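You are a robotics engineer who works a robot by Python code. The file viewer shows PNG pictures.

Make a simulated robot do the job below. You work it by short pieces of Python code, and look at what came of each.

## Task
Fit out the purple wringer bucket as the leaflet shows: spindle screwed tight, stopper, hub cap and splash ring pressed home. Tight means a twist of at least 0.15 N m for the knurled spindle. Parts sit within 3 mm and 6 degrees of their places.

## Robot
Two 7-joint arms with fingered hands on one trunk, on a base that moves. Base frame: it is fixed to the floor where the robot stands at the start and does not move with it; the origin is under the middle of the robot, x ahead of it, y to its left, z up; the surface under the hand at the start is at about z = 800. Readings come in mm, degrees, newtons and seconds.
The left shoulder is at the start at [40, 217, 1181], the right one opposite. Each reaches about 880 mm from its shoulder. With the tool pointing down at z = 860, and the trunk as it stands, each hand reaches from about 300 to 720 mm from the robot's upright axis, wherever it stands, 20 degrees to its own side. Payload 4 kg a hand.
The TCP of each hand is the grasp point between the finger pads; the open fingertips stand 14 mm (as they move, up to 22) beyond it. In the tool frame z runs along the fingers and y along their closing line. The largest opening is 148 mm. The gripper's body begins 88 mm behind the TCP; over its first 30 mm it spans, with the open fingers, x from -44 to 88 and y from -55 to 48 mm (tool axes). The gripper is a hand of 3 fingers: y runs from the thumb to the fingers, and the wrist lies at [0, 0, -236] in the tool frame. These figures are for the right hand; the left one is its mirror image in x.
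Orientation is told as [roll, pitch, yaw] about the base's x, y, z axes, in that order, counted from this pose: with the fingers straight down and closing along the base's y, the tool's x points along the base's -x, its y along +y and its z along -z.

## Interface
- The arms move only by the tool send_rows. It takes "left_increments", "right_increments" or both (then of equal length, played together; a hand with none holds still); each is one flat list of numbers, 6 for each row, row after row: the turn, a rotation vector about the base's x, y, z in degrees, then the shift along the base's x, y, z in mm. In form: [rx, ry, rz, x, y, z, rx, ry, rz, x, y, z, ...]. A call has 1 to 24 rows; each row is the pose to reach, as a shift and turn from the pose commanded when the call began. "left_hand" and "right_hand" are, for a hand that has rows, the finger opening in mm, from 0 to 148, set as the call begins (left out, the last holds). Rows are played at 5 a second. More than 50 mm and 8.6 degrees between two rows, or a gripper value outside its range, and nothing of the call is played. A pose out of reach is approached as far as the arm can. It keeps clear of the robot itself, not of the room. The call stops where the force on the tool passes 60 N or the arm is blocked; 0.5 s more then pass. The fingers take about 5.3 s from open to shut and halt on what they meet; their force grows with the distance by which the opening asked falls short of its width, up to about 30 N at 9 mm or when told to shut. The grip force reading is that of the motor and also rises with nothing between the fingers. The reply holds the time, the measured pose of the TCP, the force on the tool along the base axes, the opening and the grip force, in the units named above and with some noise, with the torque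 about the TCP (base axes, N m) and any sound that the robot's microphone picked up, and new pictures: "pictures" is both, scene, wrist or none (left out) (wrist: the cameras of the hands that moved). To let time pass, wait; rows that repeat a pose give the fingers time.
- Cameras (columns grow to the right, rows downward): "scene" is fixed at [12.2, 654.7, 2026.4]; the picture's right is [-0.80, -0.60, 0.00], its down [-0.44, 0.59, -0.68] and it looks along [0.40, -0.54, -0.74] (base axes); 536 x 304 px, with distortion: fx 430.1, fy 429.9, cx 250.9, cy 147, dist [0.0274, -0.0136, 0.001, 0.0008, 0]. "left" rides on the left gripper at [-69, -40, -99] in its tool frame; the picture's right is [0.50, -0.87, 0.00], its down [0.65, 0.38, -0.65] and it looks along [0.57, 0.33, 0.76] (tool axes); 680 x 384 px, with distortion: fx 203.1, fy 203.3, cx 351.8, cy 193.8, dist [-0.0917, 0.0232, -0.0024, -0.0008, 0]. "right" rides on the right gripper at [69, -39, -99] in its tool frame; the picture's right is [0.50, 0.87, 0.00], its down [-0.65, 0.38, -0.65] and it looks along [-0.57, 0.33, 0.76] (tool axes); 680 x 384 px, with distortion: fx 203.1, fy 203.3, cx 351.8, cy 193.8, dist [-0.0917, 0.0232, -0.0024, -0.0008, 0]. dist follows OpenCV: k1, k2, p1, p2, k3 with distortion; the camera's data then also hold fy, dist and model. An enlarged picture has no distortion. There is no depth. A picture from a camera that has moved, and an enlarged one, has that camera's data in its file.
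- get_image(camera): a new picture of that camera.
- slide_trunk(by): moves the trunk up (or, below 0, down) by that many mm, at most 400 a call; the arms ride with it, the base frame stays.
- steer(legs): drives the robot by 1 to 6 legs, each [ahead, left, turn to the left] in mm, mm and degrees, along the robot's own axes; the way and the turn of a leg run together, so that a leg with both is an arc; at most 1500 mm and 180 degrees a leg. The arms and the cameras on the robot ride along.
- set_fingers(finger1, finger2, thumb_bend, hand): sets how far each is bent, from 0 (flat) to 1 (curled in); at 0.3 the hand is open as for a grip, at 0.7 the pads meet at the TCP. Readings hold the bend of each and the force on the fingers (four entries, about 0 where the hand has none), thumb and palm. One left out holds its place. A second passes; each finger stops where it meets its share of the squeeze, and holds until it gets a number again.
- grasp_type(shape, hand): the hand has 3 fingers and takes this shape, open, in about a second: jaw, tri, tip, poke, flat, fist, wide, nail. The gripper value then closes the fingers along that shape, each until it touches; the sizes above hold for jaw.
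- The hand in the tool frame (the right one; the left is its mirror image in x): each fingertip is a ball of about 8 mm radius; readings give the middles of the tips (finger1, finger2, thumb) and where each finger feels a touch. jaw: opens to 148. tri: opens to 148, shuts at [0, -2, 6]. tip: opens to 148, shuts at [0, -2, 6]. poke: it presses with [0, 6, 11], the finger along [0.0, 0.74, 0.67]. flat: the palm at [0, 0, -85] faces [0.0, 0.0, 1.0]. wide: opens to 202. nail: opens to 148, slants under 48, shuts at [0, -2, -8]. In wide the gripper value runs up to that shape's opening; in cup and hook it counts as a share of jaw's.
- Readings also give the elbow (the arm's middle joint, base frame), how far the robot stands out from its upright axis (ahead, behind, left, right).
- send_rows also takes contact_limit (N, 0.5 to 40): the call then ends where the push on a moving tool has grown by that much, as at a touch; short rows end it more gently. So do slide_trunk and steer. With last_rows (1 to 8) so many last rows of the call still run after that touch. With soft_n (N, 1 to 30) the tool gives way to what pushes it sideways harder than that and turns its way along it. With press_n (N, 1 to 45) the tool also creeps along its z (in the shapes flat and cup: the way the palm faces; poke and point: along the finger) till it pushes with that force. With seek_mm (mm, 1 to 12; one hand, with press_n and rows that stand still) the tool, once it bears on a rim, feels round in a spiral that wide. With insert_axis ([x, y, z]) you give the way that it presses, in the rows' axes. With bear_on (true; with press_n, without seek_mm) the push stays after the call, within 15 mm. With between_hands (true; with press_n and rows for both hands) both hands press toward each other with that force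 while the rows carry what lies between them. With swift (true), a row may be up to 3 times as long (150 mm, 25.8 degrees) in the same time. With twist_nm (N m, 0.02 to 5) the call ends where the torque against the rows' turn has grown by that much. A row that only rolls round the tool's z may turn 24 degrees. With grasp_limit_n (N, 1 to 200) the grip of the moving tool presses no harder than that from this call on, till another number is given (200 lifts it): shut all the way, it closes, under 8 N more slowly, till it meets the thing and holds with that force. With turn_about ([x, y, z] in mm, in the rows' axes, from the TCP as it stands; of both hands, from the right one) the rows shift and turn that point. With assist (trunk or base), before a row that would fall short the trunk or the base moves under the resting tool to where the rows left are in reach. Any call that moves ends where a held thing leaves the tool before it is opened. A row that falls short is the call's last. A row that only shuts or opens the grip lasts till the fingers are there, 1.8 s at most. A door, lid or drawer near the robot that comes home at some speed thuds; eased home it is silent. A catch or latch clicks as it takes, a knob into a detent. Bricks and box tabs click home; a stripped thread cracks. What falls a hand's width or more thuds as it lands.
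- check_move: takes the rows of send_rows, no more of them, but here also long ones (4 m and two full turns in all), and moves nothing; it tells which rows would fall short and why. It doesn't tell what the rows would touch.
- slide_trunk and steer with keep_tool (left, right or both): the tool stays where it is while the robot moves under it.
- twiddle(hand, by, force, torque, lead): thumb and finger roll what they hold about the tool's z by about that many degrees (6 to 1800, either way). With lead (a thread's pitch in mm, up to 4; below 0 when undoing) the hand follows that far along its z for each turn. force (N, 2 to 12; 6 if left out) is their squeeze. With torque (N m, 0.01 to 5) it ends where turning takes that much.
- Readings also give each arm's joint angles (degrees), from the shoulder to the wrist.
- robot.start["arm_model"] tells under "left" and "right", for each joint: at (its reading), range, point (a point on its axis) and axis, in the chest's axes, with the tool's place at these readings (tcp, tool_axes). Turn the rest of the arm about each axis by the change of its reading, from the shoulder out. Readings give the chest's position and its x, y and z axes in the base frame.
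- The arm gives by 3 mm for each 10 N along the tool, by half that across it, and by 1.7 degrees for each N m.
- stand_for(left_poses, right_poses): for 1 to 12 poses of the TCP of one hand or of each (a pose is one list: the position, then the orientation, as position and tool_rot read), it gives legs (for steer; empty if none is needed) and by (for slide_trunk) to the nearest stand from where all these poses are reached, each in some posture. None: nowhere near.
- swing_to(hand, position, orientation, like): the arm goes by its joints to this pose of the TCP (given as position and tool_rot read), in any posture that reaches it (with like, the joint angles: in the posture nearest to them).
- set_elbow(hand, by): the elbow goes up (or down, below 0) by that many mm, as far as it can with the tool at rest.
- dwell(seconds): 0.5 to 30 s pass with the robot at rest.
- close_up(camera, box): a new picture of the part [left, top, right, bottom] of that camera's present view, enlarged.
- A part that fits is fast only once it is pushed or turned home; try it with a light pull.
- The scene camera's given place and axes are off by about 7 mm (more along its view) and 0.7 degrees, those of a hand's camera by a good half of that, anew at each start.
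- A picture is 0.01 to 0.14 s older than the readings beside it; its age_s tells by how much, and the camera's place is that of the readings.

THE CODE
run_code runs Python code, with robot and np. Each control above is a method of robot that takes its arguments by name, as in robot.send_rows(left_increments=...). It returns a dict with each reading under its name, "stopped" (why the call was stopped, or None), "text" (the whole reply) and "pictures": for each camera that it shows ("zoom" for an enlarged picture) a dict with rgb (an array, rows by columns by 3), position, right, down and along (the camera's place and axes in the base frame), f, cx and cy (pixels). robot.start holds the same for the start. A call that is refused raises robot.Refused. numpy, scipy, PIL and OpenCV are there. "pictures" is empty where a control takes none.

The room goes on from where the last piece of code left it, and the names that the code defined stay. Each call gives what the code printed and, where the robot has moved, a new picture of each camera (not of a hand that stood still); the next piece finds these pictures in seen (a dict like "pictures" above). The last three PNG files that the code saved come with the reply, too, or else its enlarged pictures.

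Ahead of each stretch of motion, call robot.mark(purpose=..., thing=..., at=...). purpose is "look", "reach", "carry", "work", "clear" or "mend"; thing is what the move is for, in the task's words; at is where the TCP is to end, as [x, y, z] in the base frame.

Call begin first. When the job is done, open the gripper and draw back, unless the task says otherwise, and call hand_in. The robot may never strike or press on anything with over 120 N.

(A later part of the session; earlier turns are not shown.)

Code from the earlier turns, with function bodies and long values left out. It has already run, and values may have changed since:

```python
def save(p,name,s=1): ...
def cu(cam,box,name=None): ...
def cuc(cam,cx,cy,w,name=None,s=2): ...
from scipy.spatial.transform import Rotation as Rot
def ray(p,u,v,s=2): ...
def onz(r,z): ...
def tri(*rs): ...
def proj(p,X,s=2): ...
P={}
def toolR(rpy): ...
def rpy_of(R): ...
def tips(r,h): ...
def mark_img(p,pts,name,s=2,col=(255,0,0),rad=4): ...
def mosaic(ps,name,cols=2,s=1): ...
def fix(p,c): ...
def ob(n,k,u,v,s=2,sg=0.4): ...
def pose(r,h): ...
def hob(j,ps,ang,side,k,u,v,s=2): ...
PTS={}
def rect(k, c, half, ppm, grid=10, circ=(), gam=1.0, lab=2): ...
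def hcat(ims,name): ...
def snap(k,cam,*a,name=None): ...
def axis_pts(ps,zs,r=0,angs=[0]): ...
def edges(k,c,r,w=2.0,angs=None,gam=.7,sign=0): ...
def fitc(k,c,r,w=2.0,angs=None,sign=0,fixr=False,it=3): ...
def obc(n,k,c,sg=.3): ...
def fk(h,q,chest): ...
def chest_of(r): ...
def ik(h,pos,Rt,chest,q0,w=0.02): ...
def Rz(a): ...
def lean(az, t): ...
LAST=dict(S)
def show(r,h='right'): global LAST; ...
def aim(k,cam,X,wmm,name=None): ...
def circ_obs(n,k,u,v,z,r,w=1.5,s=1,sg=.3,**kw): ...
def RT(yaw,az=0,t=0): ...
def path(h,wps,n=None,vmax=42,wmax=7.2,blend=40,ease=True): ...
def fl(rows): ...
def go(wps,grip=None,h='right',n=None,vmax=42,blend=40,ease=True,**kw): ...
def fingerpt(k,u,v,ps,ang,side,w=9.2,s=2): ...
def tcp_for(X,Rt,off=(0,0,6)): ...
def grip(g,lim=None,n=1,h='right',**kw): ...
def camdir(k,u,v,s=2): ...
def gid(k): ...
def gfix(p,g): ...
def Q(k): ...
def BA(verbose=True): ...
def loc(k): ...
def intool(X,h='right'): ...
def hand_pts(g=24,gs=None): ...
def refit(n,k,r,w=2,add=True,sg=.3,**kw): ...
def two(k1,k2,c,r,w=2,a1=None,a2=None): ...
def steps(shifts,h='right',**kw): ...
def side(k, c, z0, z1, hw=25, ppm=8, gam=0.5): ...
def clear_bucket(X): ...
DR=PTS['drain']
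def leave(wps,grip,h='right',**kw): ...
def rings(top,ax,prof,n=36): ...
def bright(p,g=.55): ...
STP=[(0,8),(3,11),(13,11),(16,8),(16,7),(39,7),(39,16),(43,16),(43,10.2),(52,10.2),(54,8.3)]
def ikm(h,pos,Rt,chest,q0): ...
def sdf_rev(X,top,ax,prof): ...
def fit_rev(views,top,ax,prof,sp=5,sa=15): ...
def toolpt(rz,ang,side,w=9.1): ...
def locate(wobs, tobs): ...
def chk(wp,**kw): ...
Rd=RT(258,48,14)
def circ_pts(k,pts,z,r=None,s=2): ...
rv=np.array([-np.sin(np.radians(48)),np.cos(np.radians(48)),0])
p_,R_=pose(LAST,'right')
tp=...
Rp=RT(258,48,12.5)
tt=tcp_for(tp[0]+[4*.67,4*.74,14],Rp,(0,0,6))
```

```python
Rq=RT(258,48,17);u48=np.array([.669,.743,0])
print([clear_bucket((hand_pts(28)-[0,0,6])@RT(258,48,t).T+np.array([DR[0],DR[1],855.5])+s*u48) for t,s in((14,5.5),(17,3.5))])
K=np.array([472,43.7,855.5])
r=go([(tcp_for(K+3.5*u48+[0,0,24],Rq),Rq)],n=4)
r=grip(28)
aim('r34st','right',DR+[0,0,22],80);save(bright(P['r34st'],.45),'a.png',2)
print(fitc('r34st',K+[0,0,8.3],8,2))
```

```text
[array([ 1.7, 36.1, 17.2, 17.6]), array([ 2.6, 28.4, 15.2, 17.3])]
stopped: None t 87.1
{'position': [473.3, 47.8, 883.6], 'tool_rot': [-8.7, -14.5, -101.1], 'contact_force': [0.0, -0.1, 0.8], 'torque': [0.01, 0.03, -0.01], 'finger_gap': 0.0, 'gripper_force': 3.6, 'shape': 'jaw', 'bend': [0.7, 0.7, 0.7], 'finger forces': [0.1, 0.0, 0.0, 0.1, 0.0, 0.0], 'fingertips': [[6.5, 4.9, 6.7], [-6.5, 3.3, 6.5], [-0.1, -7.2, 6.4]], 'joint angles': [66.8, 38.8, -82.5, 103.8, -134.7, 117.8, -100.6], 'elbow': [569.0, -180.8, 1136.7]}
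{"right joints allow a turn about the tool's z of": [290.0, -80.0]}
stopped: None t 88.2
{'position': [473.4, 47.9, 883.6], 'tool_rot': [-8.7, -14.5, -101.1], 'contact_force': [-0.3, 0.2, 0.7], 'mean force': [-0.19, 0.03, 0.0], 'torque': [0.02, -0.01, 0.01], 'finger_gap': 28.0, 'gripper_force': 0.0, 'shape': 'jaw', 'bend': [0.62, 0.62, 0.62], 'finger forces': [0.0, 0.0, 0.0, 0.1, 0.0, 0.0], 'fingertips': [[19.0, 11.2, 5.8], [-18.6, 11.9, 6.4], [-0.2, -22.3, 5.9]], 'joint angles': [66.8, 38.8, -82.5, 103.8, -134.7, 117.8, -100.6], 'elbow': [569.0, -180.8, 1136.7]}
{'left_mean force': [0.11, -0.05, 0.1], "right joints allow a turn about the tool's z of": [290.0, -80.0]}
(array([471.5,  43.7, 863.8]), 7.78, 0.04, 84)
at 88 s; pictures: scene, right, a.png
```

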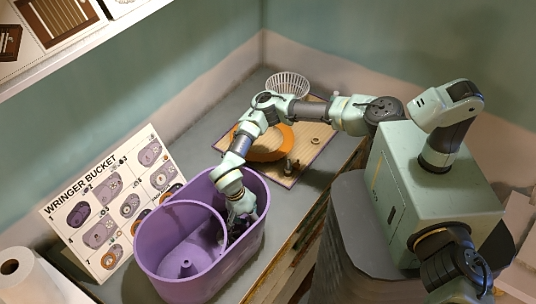

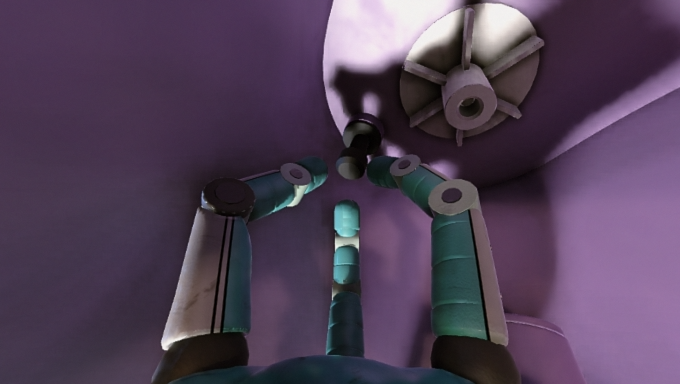

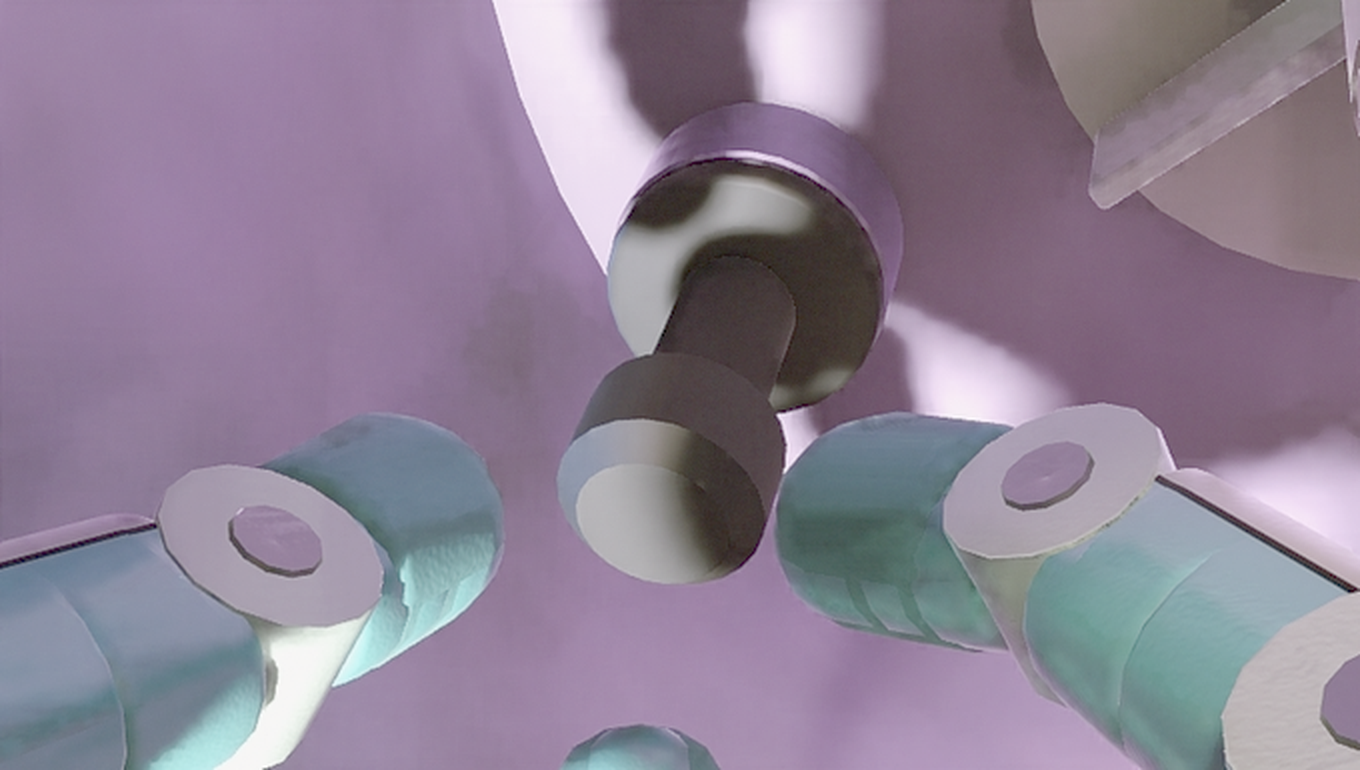

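```python
robot.mark(purpose='work',thing='stopper',at=[475,47.6,861])
r=steps([[1.6,-.3,-z] for z in (4,9,14,19,22.5)],contact_limit=4)
if not r['stopped']:
    r=grip(0,6,n=3)
    aim('r35st','right',DR+[0,0,15],80);save(bright(P['r35st'],.45),'a.png',2)
```

```text
stopped: None t 89.7
{'position': [475.8, 46.6, 861.6], 'tool_rot': [-8.7, -14.5, -101.1], 'contact_force': [0.3, 0.0, 0.5], 'torque': [0.01, -0.02, -0.01], 'finger_gap': 27.7, 'gripper_force': 0.1, 'shape': 'jaw', 'bend': [0.62, 0.62, 0.62], 'finger forces': [0.1, 0.1, 0.0, 0.0, 0.0, 0.1], 'fingertips': [[19.0, 11.2, 5.8], [-18.6, 11.9, 6.4], [-0.2, -22.3, 5.9]], 'joint angles': [64.6, 38.3, -83.2, 101.8, -135.5, 115.2, -100.8], 'elbow': [565.2, -177.2, 1126.5]}
{"right joints allow a turn about the tool's z of": [290.0, -80.0]}
stopped: None t 91.3
{'position': [475.9, 46.7, 861.6], 'tool_rot': [-8.7, -14.4, -101.1], 'contact_force': [1.1, 1.0, 0.5], 'mean force': [0.22, 0.29, 0.43], 'torque': [0.01, -0.04, 0.06], 'finger_gap': 20.0, 'gripper_force': 4.7, 'shape': 'jaw', 'bend': [0.69, 0.64, 0.64], 'finger forces': [2.7, 3.3, 0.0, 0.1, 3.4, 0.0], 'fingertips': [[9.9, 6.1, 5.2], [-16.6, 9.9, 6.3], [-0.8, -18.8, 6.1]], 'touch': [[4.8, 1.8, 7.6], [-12.3, 5.2, 7.1], [-0.3, -12.9, 7.1]], 'joint angles': [64.6, 38.3, -83.2, 101.8, -135.6, 115.2, -100.8], 'elbow': [565.2, -177.2, 1126.5]}
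{'left_mean force': [-0.07, 0.05, 0.24], "right joints allow a turn about the tool's z of": [290.0, -80.0]}
at 91 s; pictures: scene, right, a.png
```

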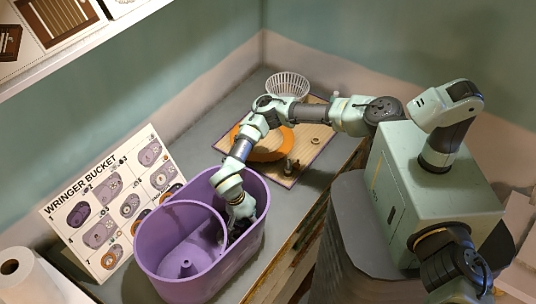

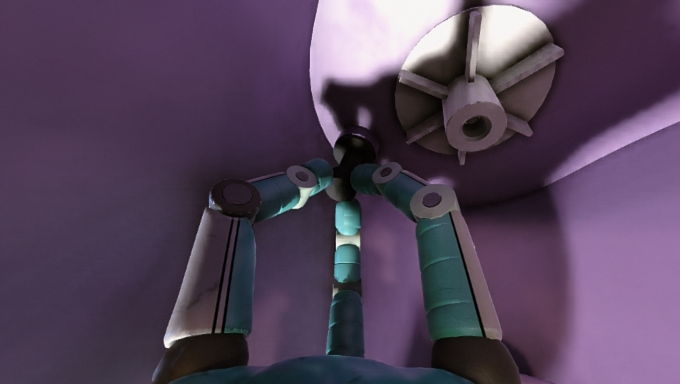

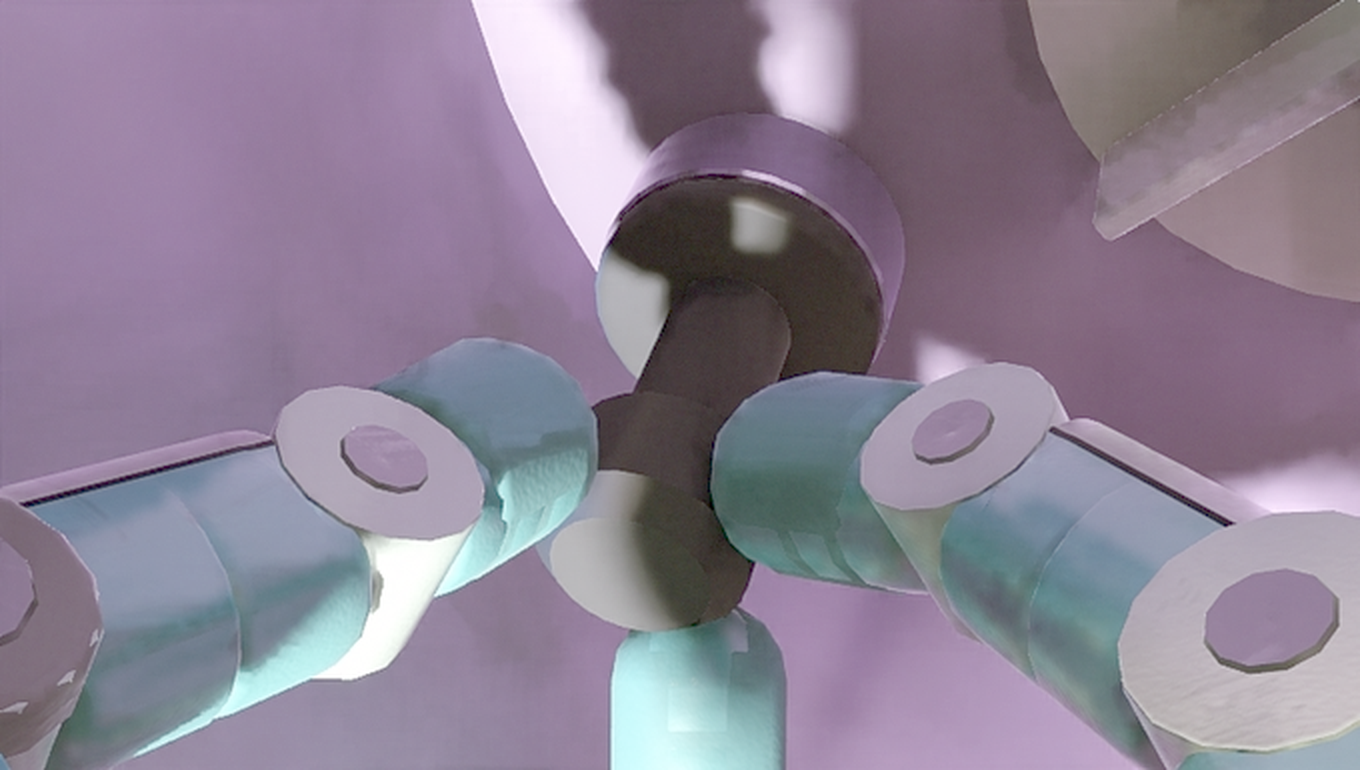

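```python
r=steps([[0,0,.6],[0,0,1.2],[0,0,1.7],[0,0,1.7],[0,0,1.7],[0,0,1.7]],contact_limit=4)
aim('r36st','right',DR+[0,0,15],80);save(bright(P['r36st'],.45),'a.png',2)
```

```text
stopped: None t 93.0
{'position': [475.0, 47.8, 863.6], 'tool_rot': [-8.7, -14.4, -101.1], 'contact_force': [1.1, 0.1, -0.3], 'mean force': [0.46, -0.14, -1.09], 'torque': [-0.02, -0.04, 0.01], 'finger_gap': 18.2, 'gripper_force': 4.4, 'shape': 'jaw', 'bend': [0.68, 0.64, 0.64], 'finger forces': [2.6, 3.0, 0.0, 0.0, 2.6, 0.0], 'fingertips': [[10.0, 5.9, 6.0], [-15.8, 11.1, 6.7], [-0.4, -17.7, 5.3]], 'touch': [[5.2, 2.7, 7.9], [-12.5, 6.0, 7.8], [-1.1, -11.5, 8.0]], 'joint angles': [64.8, 38.3, -83.2, 101.9, -135.5, 115.3, -100.7], 'elbow': [563.3, -181.2, 1123.7]}
{'left_mean force': [-0.13, 0.13, 0.08], "right joints allow a turn about the tool's z of": [290.0, -80.0]}
at 93 s; pictures: scene, a.png
```

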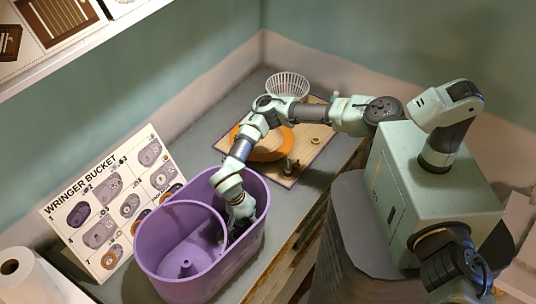

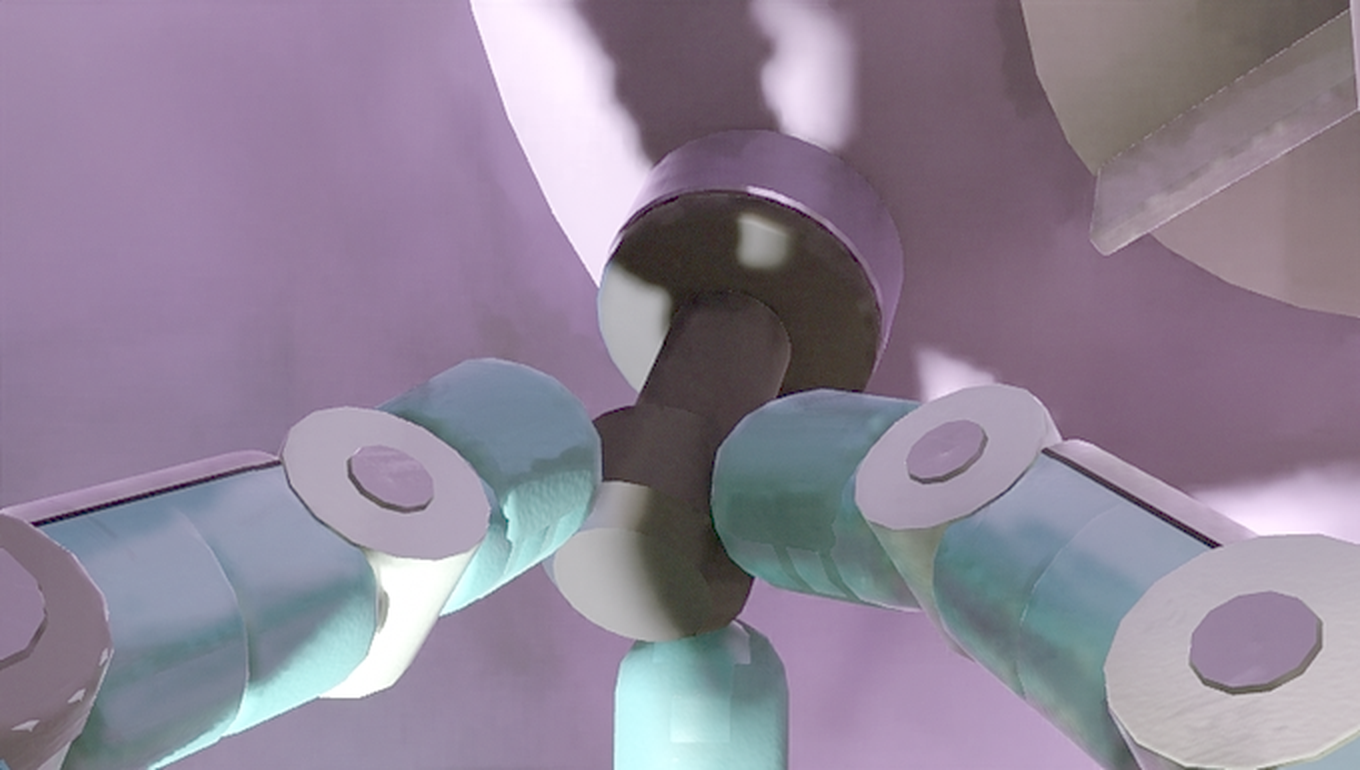

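```python
robot.mark(purpose='clear',thing='stopper',at=[480,47,1060])
p_,R_=pose(LAST,'right')
wp=[(p_+[0,0,20],R_),([477.5,45,905],Rd),([478.5,45.5,950],Rd),([481,48,1060],Rd)]
rows=path('right',wp,vmax=22,blend=10)
cl=np.array([clear_bucket(hand_pts(28)@(Rot.from_rotvec(x[:3],degrees=True).as_matrix()@R_).T+p_+x[3:]-[2,1,0]) for x in rows]);print(cl.T)
r=leave(wp,28,vmax=22,blend=10)
aim('r37st','right',DR+[0,0,20],90);save(bright(P['r37st'],.6),'a.png',2)
SP=PTS['spindle top']
hcat([side('r4sp',SP,785,900,22,6,.8),side('r14sp',SP,785,900,22,6,.8),side('s_sp',SP,785,900,22,6,.8),side('r6cap',PTS['cap top'],785,900,22,6,.8),side('s_sp',PTS['cap top'],785,900,22,6,.8)],'b.png')
snap('s37tray','scene',300,128,170);mark_img(Q('s37tray'),np.array(list(PTS.values())),'c.png')
```

```text
[[  4.    5.2   4.7   6.6   8.8  11.3  14.4  20.8  31.4  42.5  48.8]
 [ 30.6  16.9   8.7  12.4  15.8  29.2  49.1  59.5  69.7  76.9  80.2]
 [ 15.   17.3  19.6  32.4  41.4  44.4  49.3  59.7  72.9  83.3  88.9]
 [ 23.6  36.5  56.2  75.1  95.1 115.8 136.8 158.1 179.5 193.8 201. ]]
stopped: None t 96.7
{'position': [481.6, 47.1, 1061.0], 'tool_rot': [-7.2, -12.1, -100.8], 'contact_force': [0.0, -0.5, -0.1], 'torque': [0.01, 0.01, 0.04], 'finger_gap': 28.8, 'gripper_force': 0.2, 'shape': 'jaw', 'bend': [0.62, 0.62, 0.62], 'finger forces': [0.0, 0.0, 0.0, 0.1, 0.0, 0.1], 'fingertips': [[18.8, 11.3, 5.6], [-18.9, 12.1, 6.1], [0.2, -21.7, 6.6]], 'joint angles': [86.1, 41.1, -77.6, 110.3, -126.8, 134.8, -104.6], 'elbow': [585.3, -178.8, 1241.5]}
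{"right joints allow a turn about the tool's z of": [290.0, -70.0]}
r4sp elev 30.5
r14sp elev 28.2
s_sp elev 49.7
r6cap elev 18.5
s_sp elev 48.9
at 97 s; pictures: scene, right, a.png, b.png, c.png
```

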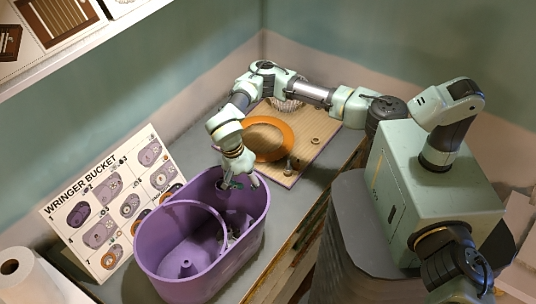

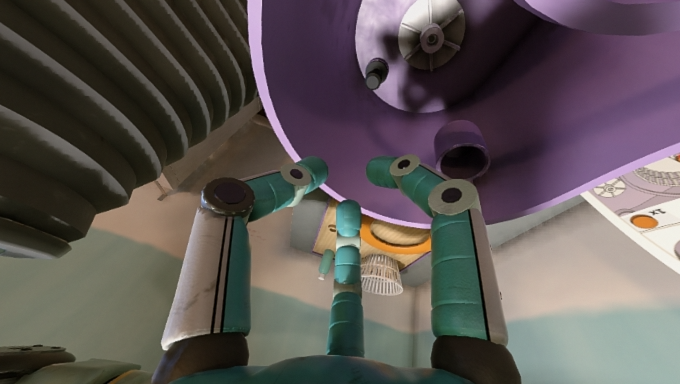

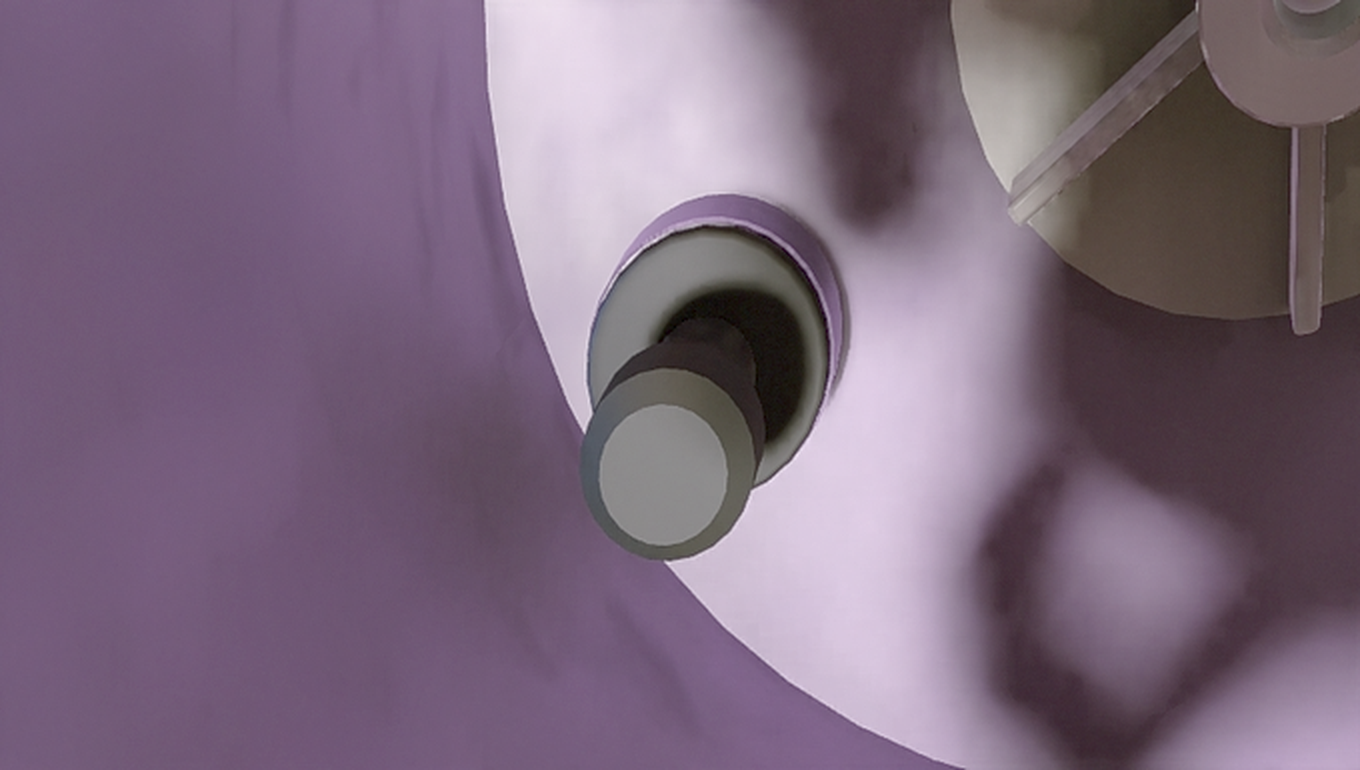

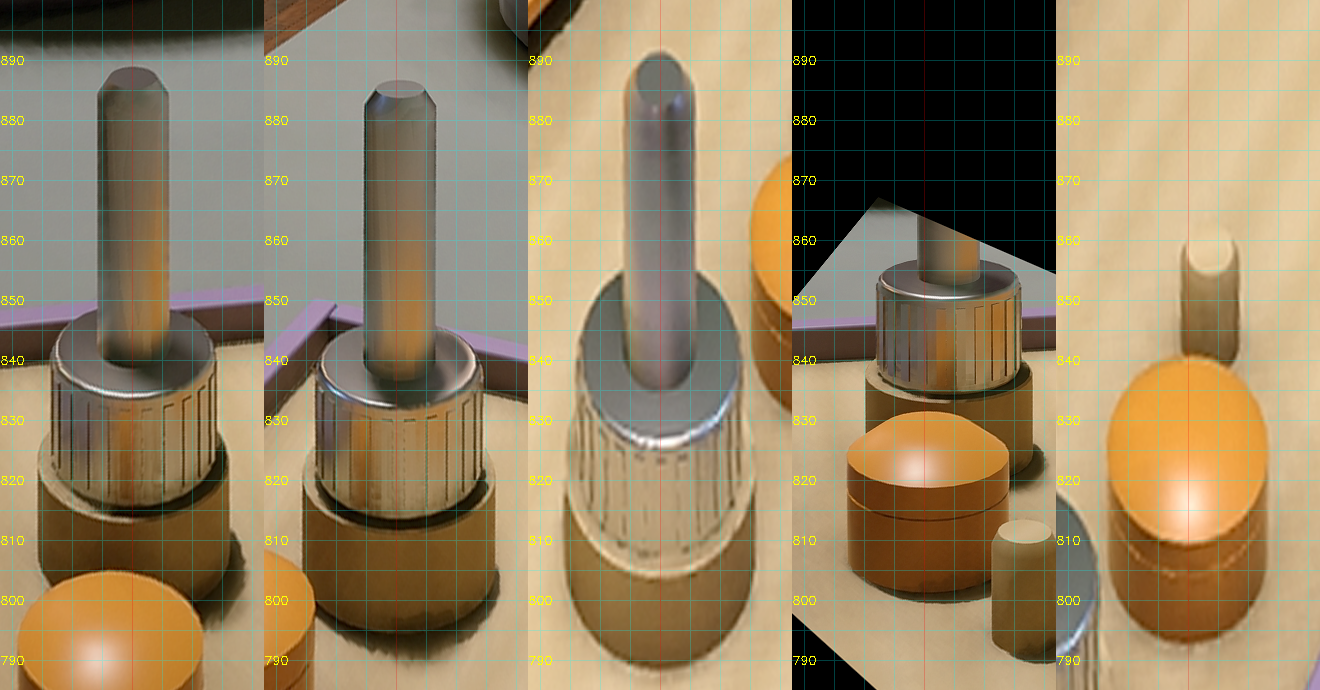

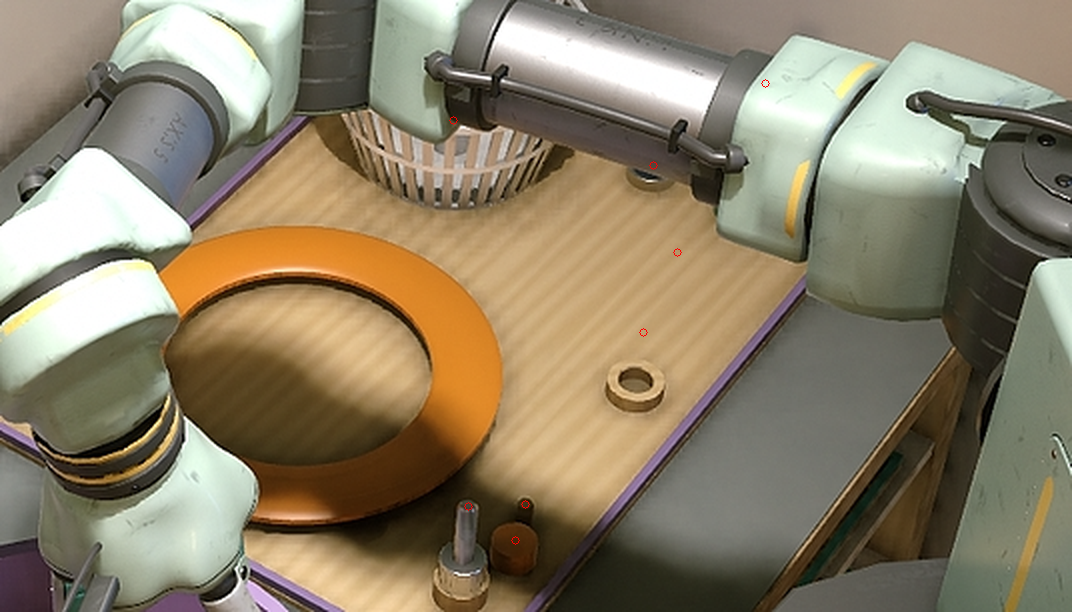

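```python
Rn=RT(286)
wp=[([520,-90,1065],None),([515,-200,1000],Rn),([SP[0],SP[1],950],Rn),([SP[0],SP[1],880],Rn)]
robot.mark(purpose='reach',thing='spindle',at=[float(SP[0]),float(SP[1]),838])
if chk(wp,blend=70,vmax=36):
    r=go(wp,blend=70,vmax=36,grip=42)
    aim('r38sp','right',SP-[0,0,35],110,'a.png');aim('s38sp','scene',SP-[0,0,20],120,'b.png')
    print(proj(Q('r38sp'),SP),proj(Q('s38sp'),SP))
```

```text
13 4.3 35.6 every row is in reach
stopped: None t 100.4
{'position': [508.8, -229.2, 878.2], 'tool_rot': [0.1, 0.1, -74.2], 'contact_force': [0.0, 0.8, -0.2], 'torque': [0.06, 0.01, 0.0], 'finger_gap': 42.5, 'gripper_force': 0.0, 'shape': 'jaw', 'bend': [0.59, 0.59, 0.58], 'finger forces': [0.1, 0.0, 0.0, 0.0, 0.0, 0.0], 'fingertips': [[24.1, 15.5, 6.2], [-25.6, 13.9, 6.0], [-0.1, -28.4, 5.8]], 'joint angles': [62.8, 92.0, -97.5, 133.9, -136.6, 76.6, -127.7], 'elbow': [477.2, -476.4, 1243.3]}
{"right joints allow a turn about the tool's z of": [300.0, -40.0]}
[[677.1 549.1]] [[543.3 239.7]]
at 100 s; pictures: scene, right, a.png, b.png
```

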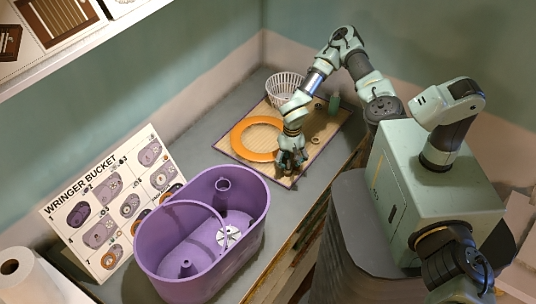

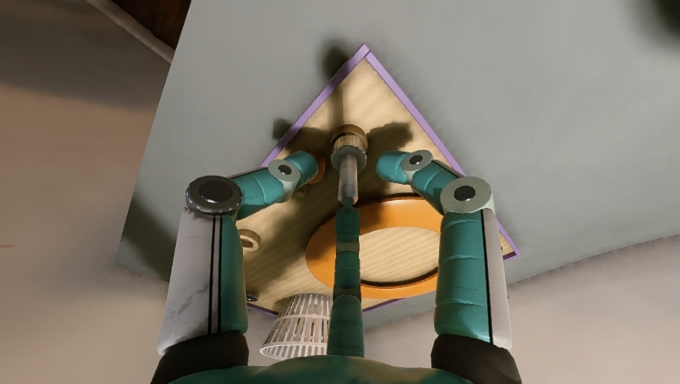

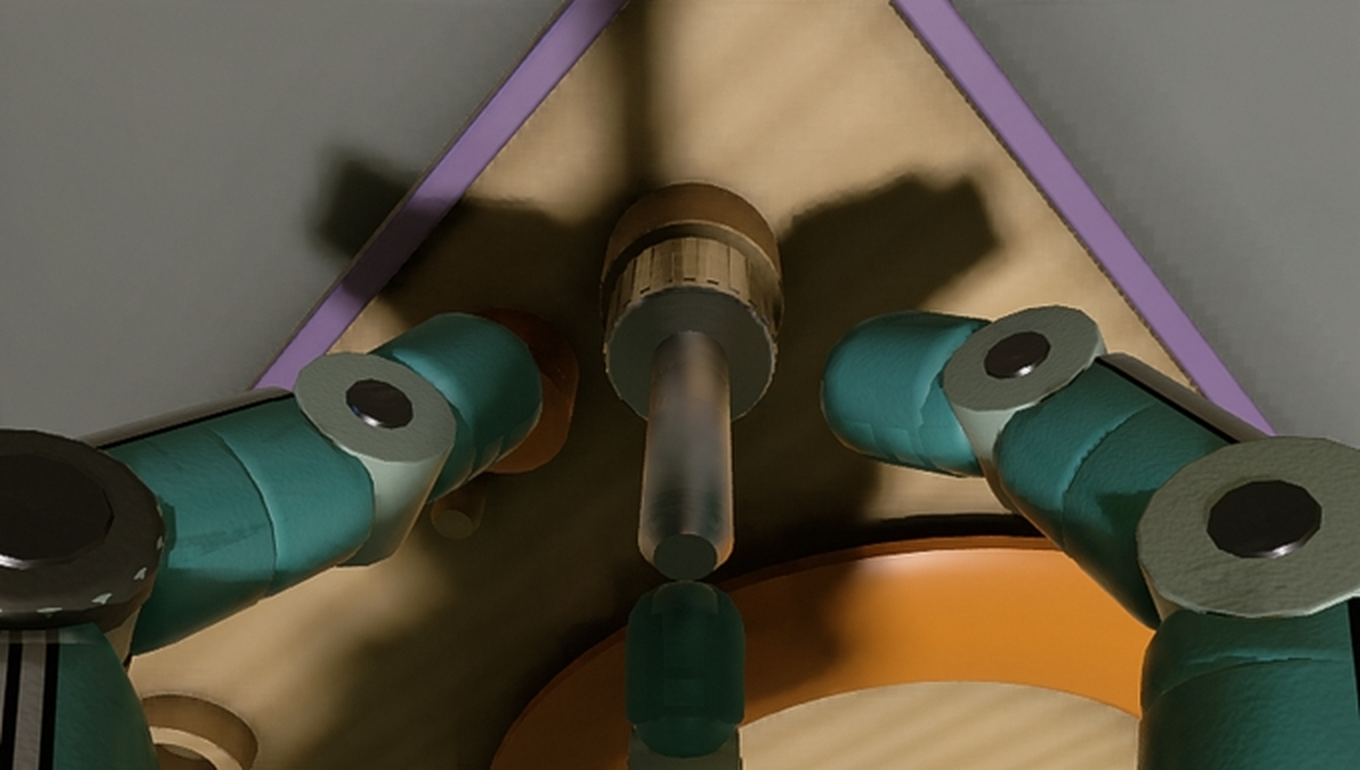

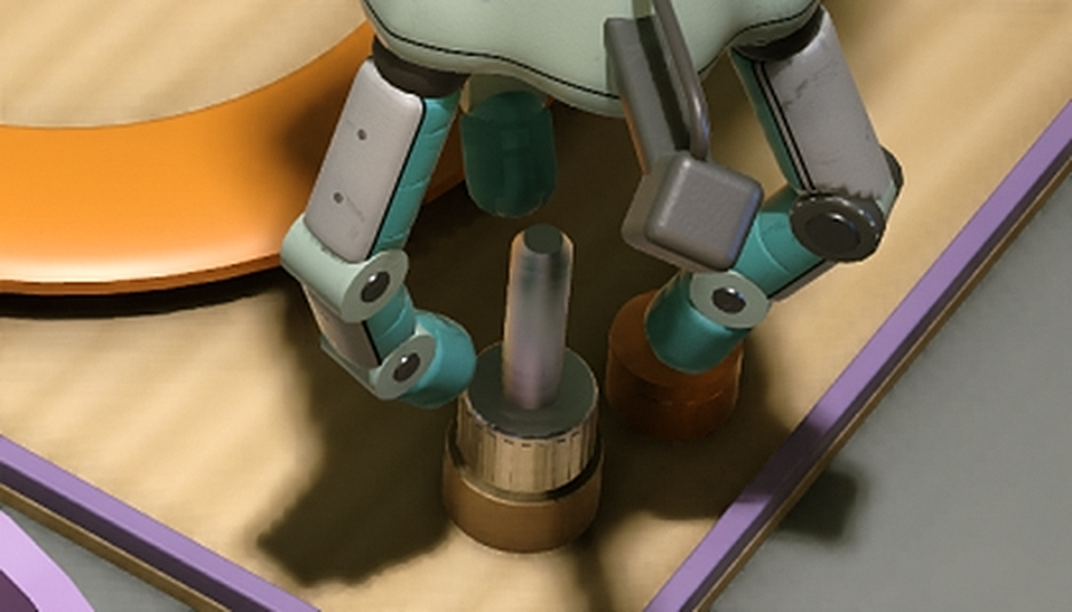

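```python
a=onz(ray(Q('r38sp'),686,557),SP[2]);print(a,SP,fitc('r38sp',[a[0],a[1],841],13.2,1.2))
ob('spindle top','r38sp',686,557)
r=go([([a[0],a[1],838],Rn)],vmax=16)
aim('r39sp','right',SP-[0,0,38],110,'a.png');aim('s39sp','scene',SP-[0,0,45],100,'b.png')
f=fitc('r39sp',[a[0],a[1],841],13.2,2);print(f,intool(f[0]))
f=fitc('r39sp',a,3.9,1.5);print(f,intool(f[0]))
```

```text
[ 512.  -229.8  886.6] [ 510.3 -229.7  886.6] (array([ 512. , -229.8,  841. ]), 13.57, 0.11, 71)
stopped: None t 101.8
{'position': [512.9, -229.1, 839.0], 'tool_rot': [0.0, 0.1, -74.2], 'contact_force': [-0.3, -0.1, 0.3], 'torque': [-0.06, 0.04, -0.02], 'finger_gap': 42.5, 'gripper_force': 0.0, 'shape': 'jaw', 'bend': [0.59, 0.59, 0.58], 'finger forces': [0.1, 0.0, 0.0, 0.0, 0.0, 0.0], 'fingertips': [[24.1, 15.5, 6.2], [-25.6, 13.9, 6.0], [-0.1, -28.4, 5.8]], 'joint angles': [58.6, 88.2, -100.3, 129.1, -139.4, 69.8, -123.5], 'elbow': [491.5, -465.8, 1229.8]}
{"right joints allow a turn about the tool's z of": [290.0, -40.0]}
(array([ 512.3, -228.9,  841. ]), 13.34, 0.13, 80) [ 0.3 -0.5 -2. ]
(array([ 511.6, -228.6,  886.6]), 4.0, 0.09, 86) [  1.   -1.1 -47.6]
at 102 s; pictures: scene, right, a.png, b.png
```

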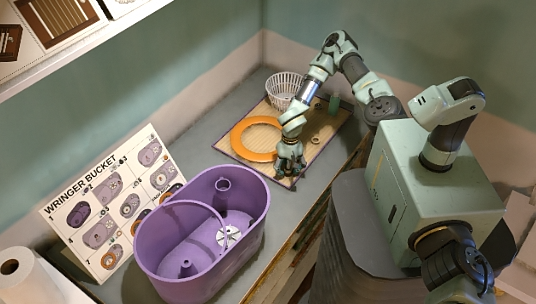

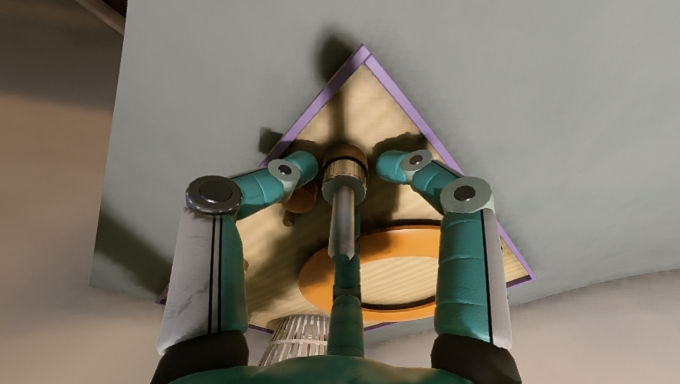

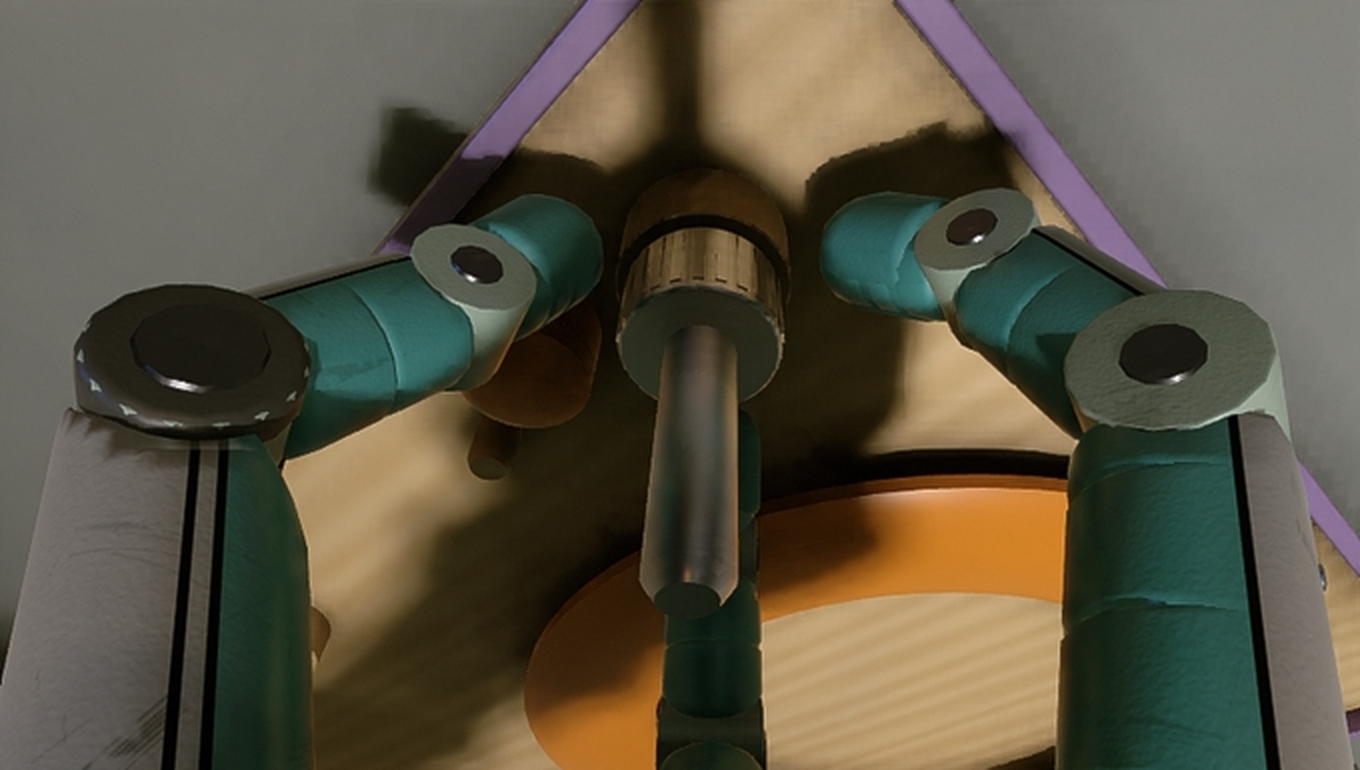

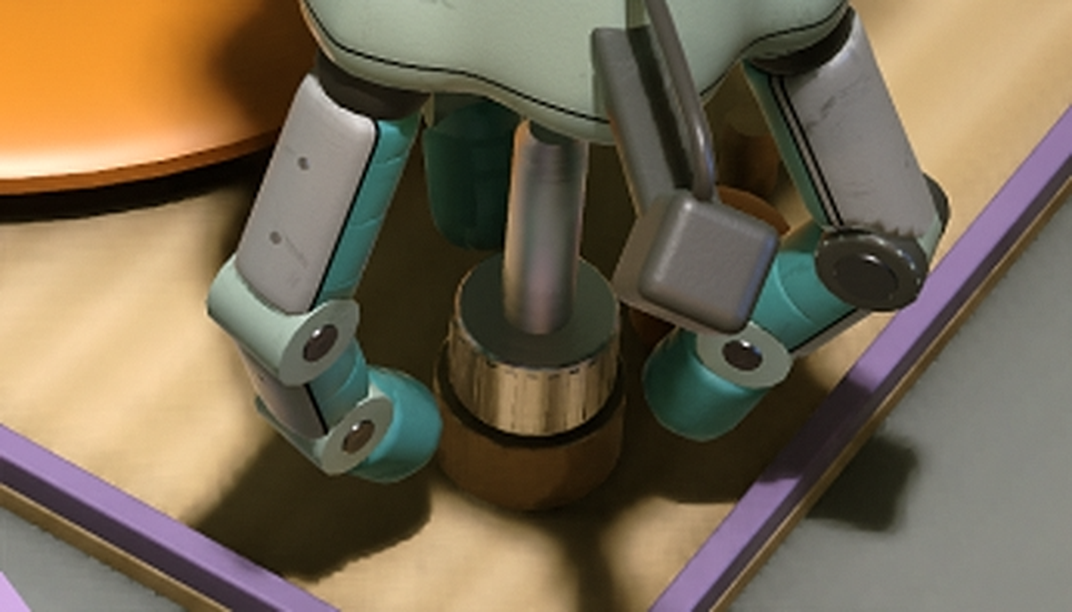

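```python
r=grip(0,20,n=2)
PO=PTS['post']
if min(np.array(r['right_finger forces'])[[0,1,4]])>8:
    robot.mark(purpose='carry',thing='spindle',at=[float(PO[0]),float(PO[1]),905])
    r=steps([[0,0,4],[0,0,12],[0,0,24],[0,0,40],[0,0,55]])
    p_,R_=pose(LAST,'right')
    aim('r40sp','right',p_+[0,0,8],110,'a.png');aim('s40sp','scene',p_-[0,0,10],100,'b.png')
    f=fitc('r40sp',p_+[0,0,2],13.3,2);print(f,intool(f[0]))
    f=fitc('r40sp',p_+[0,0,47.6],3.9,2);print(f,intool(f[0]))
    Rw=RT(310)
    wp=[([540,-170,1030],None),([550,-40,1090],None),([PO[0],PO[1],1090],Rw),([PO[0],PO[1],990],Rw)]
    chk(wp,blend=70)
```

```text
stopped: None t 103.5
{'position': [513.3, -229.5, 838.6], 'tool_rot': [0.0, 0.1, -74.2], 'contact_force': [-0.3, -1.0, -0.1], 'mean force': [-0.09, -0.03, 0.43], 'torque': [-0.04, 0.0, 0.01], 'finger_gap': 22.5, 'gripper_force': 19.8, 'shape': 'jaw', 'bend': [0.65, 0.65, 0.63], 'finger forces': [16.9, 17.8, 0.0, 0.0, 18.6, 0.1], 'fingertips': [[15.3, 9.1, 5.4], [-14.9, 9.3, 5.9], [0.1, -20.0, 6.1]], 'touch': [[10.8, 6.2, 4.8], [-11.1, 6.0, 6.0], [0.6, -15.4, 5.6]], 'joint angles': [58.5, 88.2, -100.3, 129.0, -139.5, 69.7, -123.5], 'elbow': [491.5, -465.8, 1229.8]}
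{'left_mean force': [0.24, 0.08, 0.16], "right joints allow a turn about the tool's z of": [290.0, -40.0]}
stopped: None t 105.1
{'position': [513.3, -229.6, 894.0], 'tool_rot': [0.0, 0.1, -74.2], 'contact_force': [-0.5, -0.3, -1.1], 'torque': [0.02, -0.01, -0.04], 'finger_gap': 22.9, 'gripper_force': 19.8, 'shape': 'jaw', 'bend': [0.65, 0.65, 0.63], 'finger forces': [17.2, 18.0, 0.0, 0.0, 19.2, 0.0], 'fingertips': [[15.3, 9.1, 5.4], [-14.9, 9.3, 5.9], [0.1, -20.0, 6.1]], 'touch': [[11.3, 6.2, 5.6], [-11.0, 5.6, 6.2], [-0.4, -14.7, 6.2]], 'joint angles': [64.1, 93.6, -94.5, 134.9, -134.2, 79.9, -130.9], 'elbow': [471.6, -479.4, 1244.5]}
{"right joints allow a turn about the tool's z of": [300.0, -40.0]}
(array([ 512.7, -230.9,  896. ]), 13.63, 0.18, 78) [-1.1 -1.  -2. ]
(array([ 512.5, -232.2,  941.6]), 4.11, 0.07, 87) [ -2.2  -1.5 -47.6]
19 1.7 40.3 every row is in reach
at 105 s; pictures: scene, right, a.png, b.png
```

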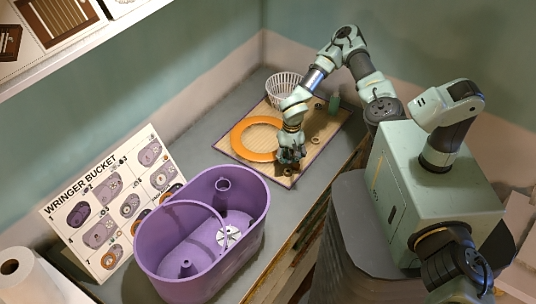

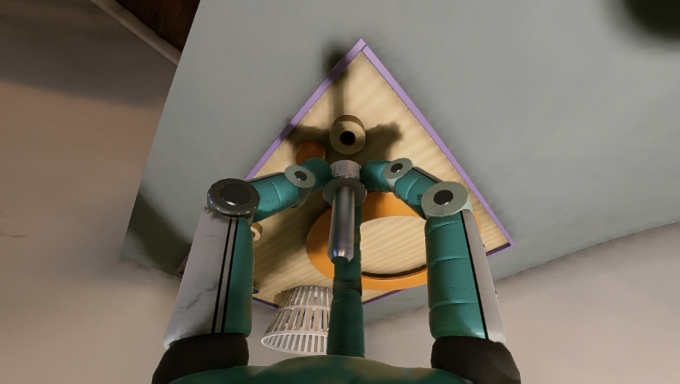

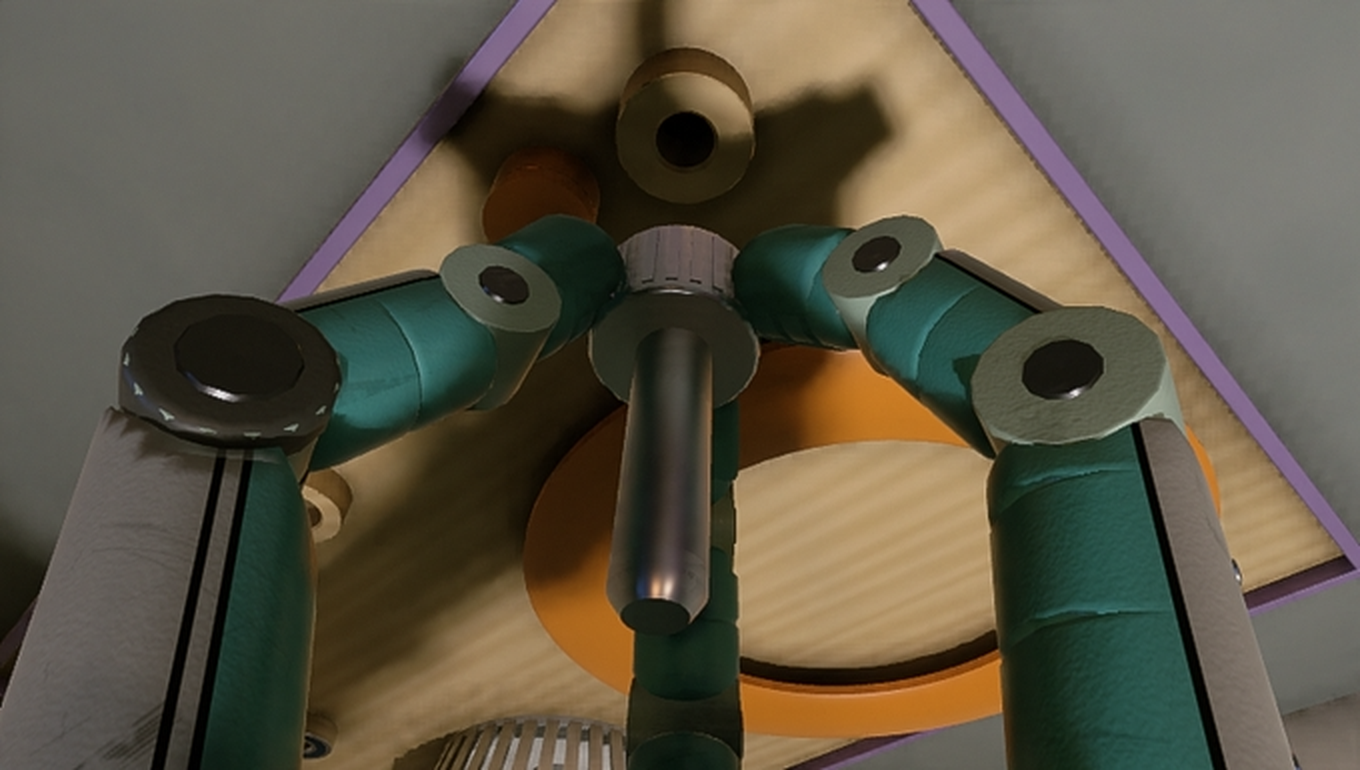

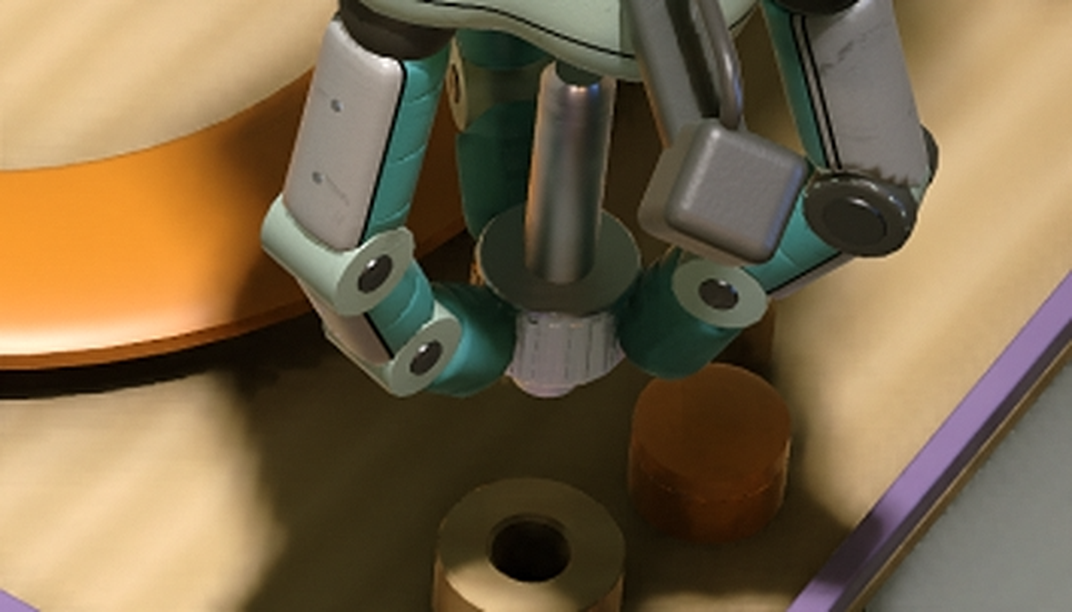

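```python
wp=[([540,-170,1030],None),([550,-40,1090],None),([PO[0],PO[1],1090],Rw),([PO[0],PO[1],945],Rw)]
if chk(wp,blend=70):
    r=go(wp,blend=70)
    p_,R_=pose(LAST,'right')
    aim('r41po','right',PO,60,'a.png');aim('s41po','scene',PO+[0,0,40],100,'b.png');aim('r41sp','right',p_+[0,0,8],110)
    print(fitc('r41po',PO,16.7,3),fitc('s41po',PO,16.7,2),PO)
    f=fitc('r41sp',p_+R_@[-1.1,-1,-2],13.5,1.5);print(f,intool(f[0]))
    f=fitc('r41sp',p_+R_@[-2.2,-1.5,-47.6],4,1.5);print(f,intool(f[0]))
```

```text
20 1.7 40.2 every row is in reach
stopped: None t 110.4
{'position': [535.9, 277.0, 943.1], 'tool_rot': [0.1, -0.2, -49.7], 'contact_force': [0.3, 0.0, -0.1], 'torque': [0.01, -0.01, 0.0], 'finger_gap': 23.0, 'gripper_force': 20.1, 'shape': 'jaw', 'bend': [0.66, 0.65, 0.63], 'finger forces': [16.6, 18.2, 0.1, 0.0, 21.5, 0.0], 'fingertips': [[15.3, 9.1, 5.4], [-14.6, 8.0, 5.7], [0.1, -20.0, 6.1]], 'touch': [[11.0, 6.0, 4.5], [-11.5, 5.2, 6.2], [-0.4, -14.7, 5.6]], 'joint angles': [81.4, 11.6, -87.3, 62.9, -131.5, 105.2, -160.0], 'elbow': [518.2, -5.4, 1202.9]}
{"right joints allow a turn about the tool's z of": [350.0, -10.0]}
(array([536.1, 278.3, 883.7]), 16.78, 0.06, 90) (array([535.6, 278.6, 883.7]), 16.87, 0.08, 77) [535.7 278.3 883.7]
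(array([536.4, 273.9, 945.1]), 13.62, 0.14, 74) [-2.6 -1.6 -2. ]
(array([535.8, 273.7, 990.7]), 4.26, 0.17, 46) [ -2.6  -2.1 -47.6]
at 110 s; pictures: scene, right, a.png, b.png
```

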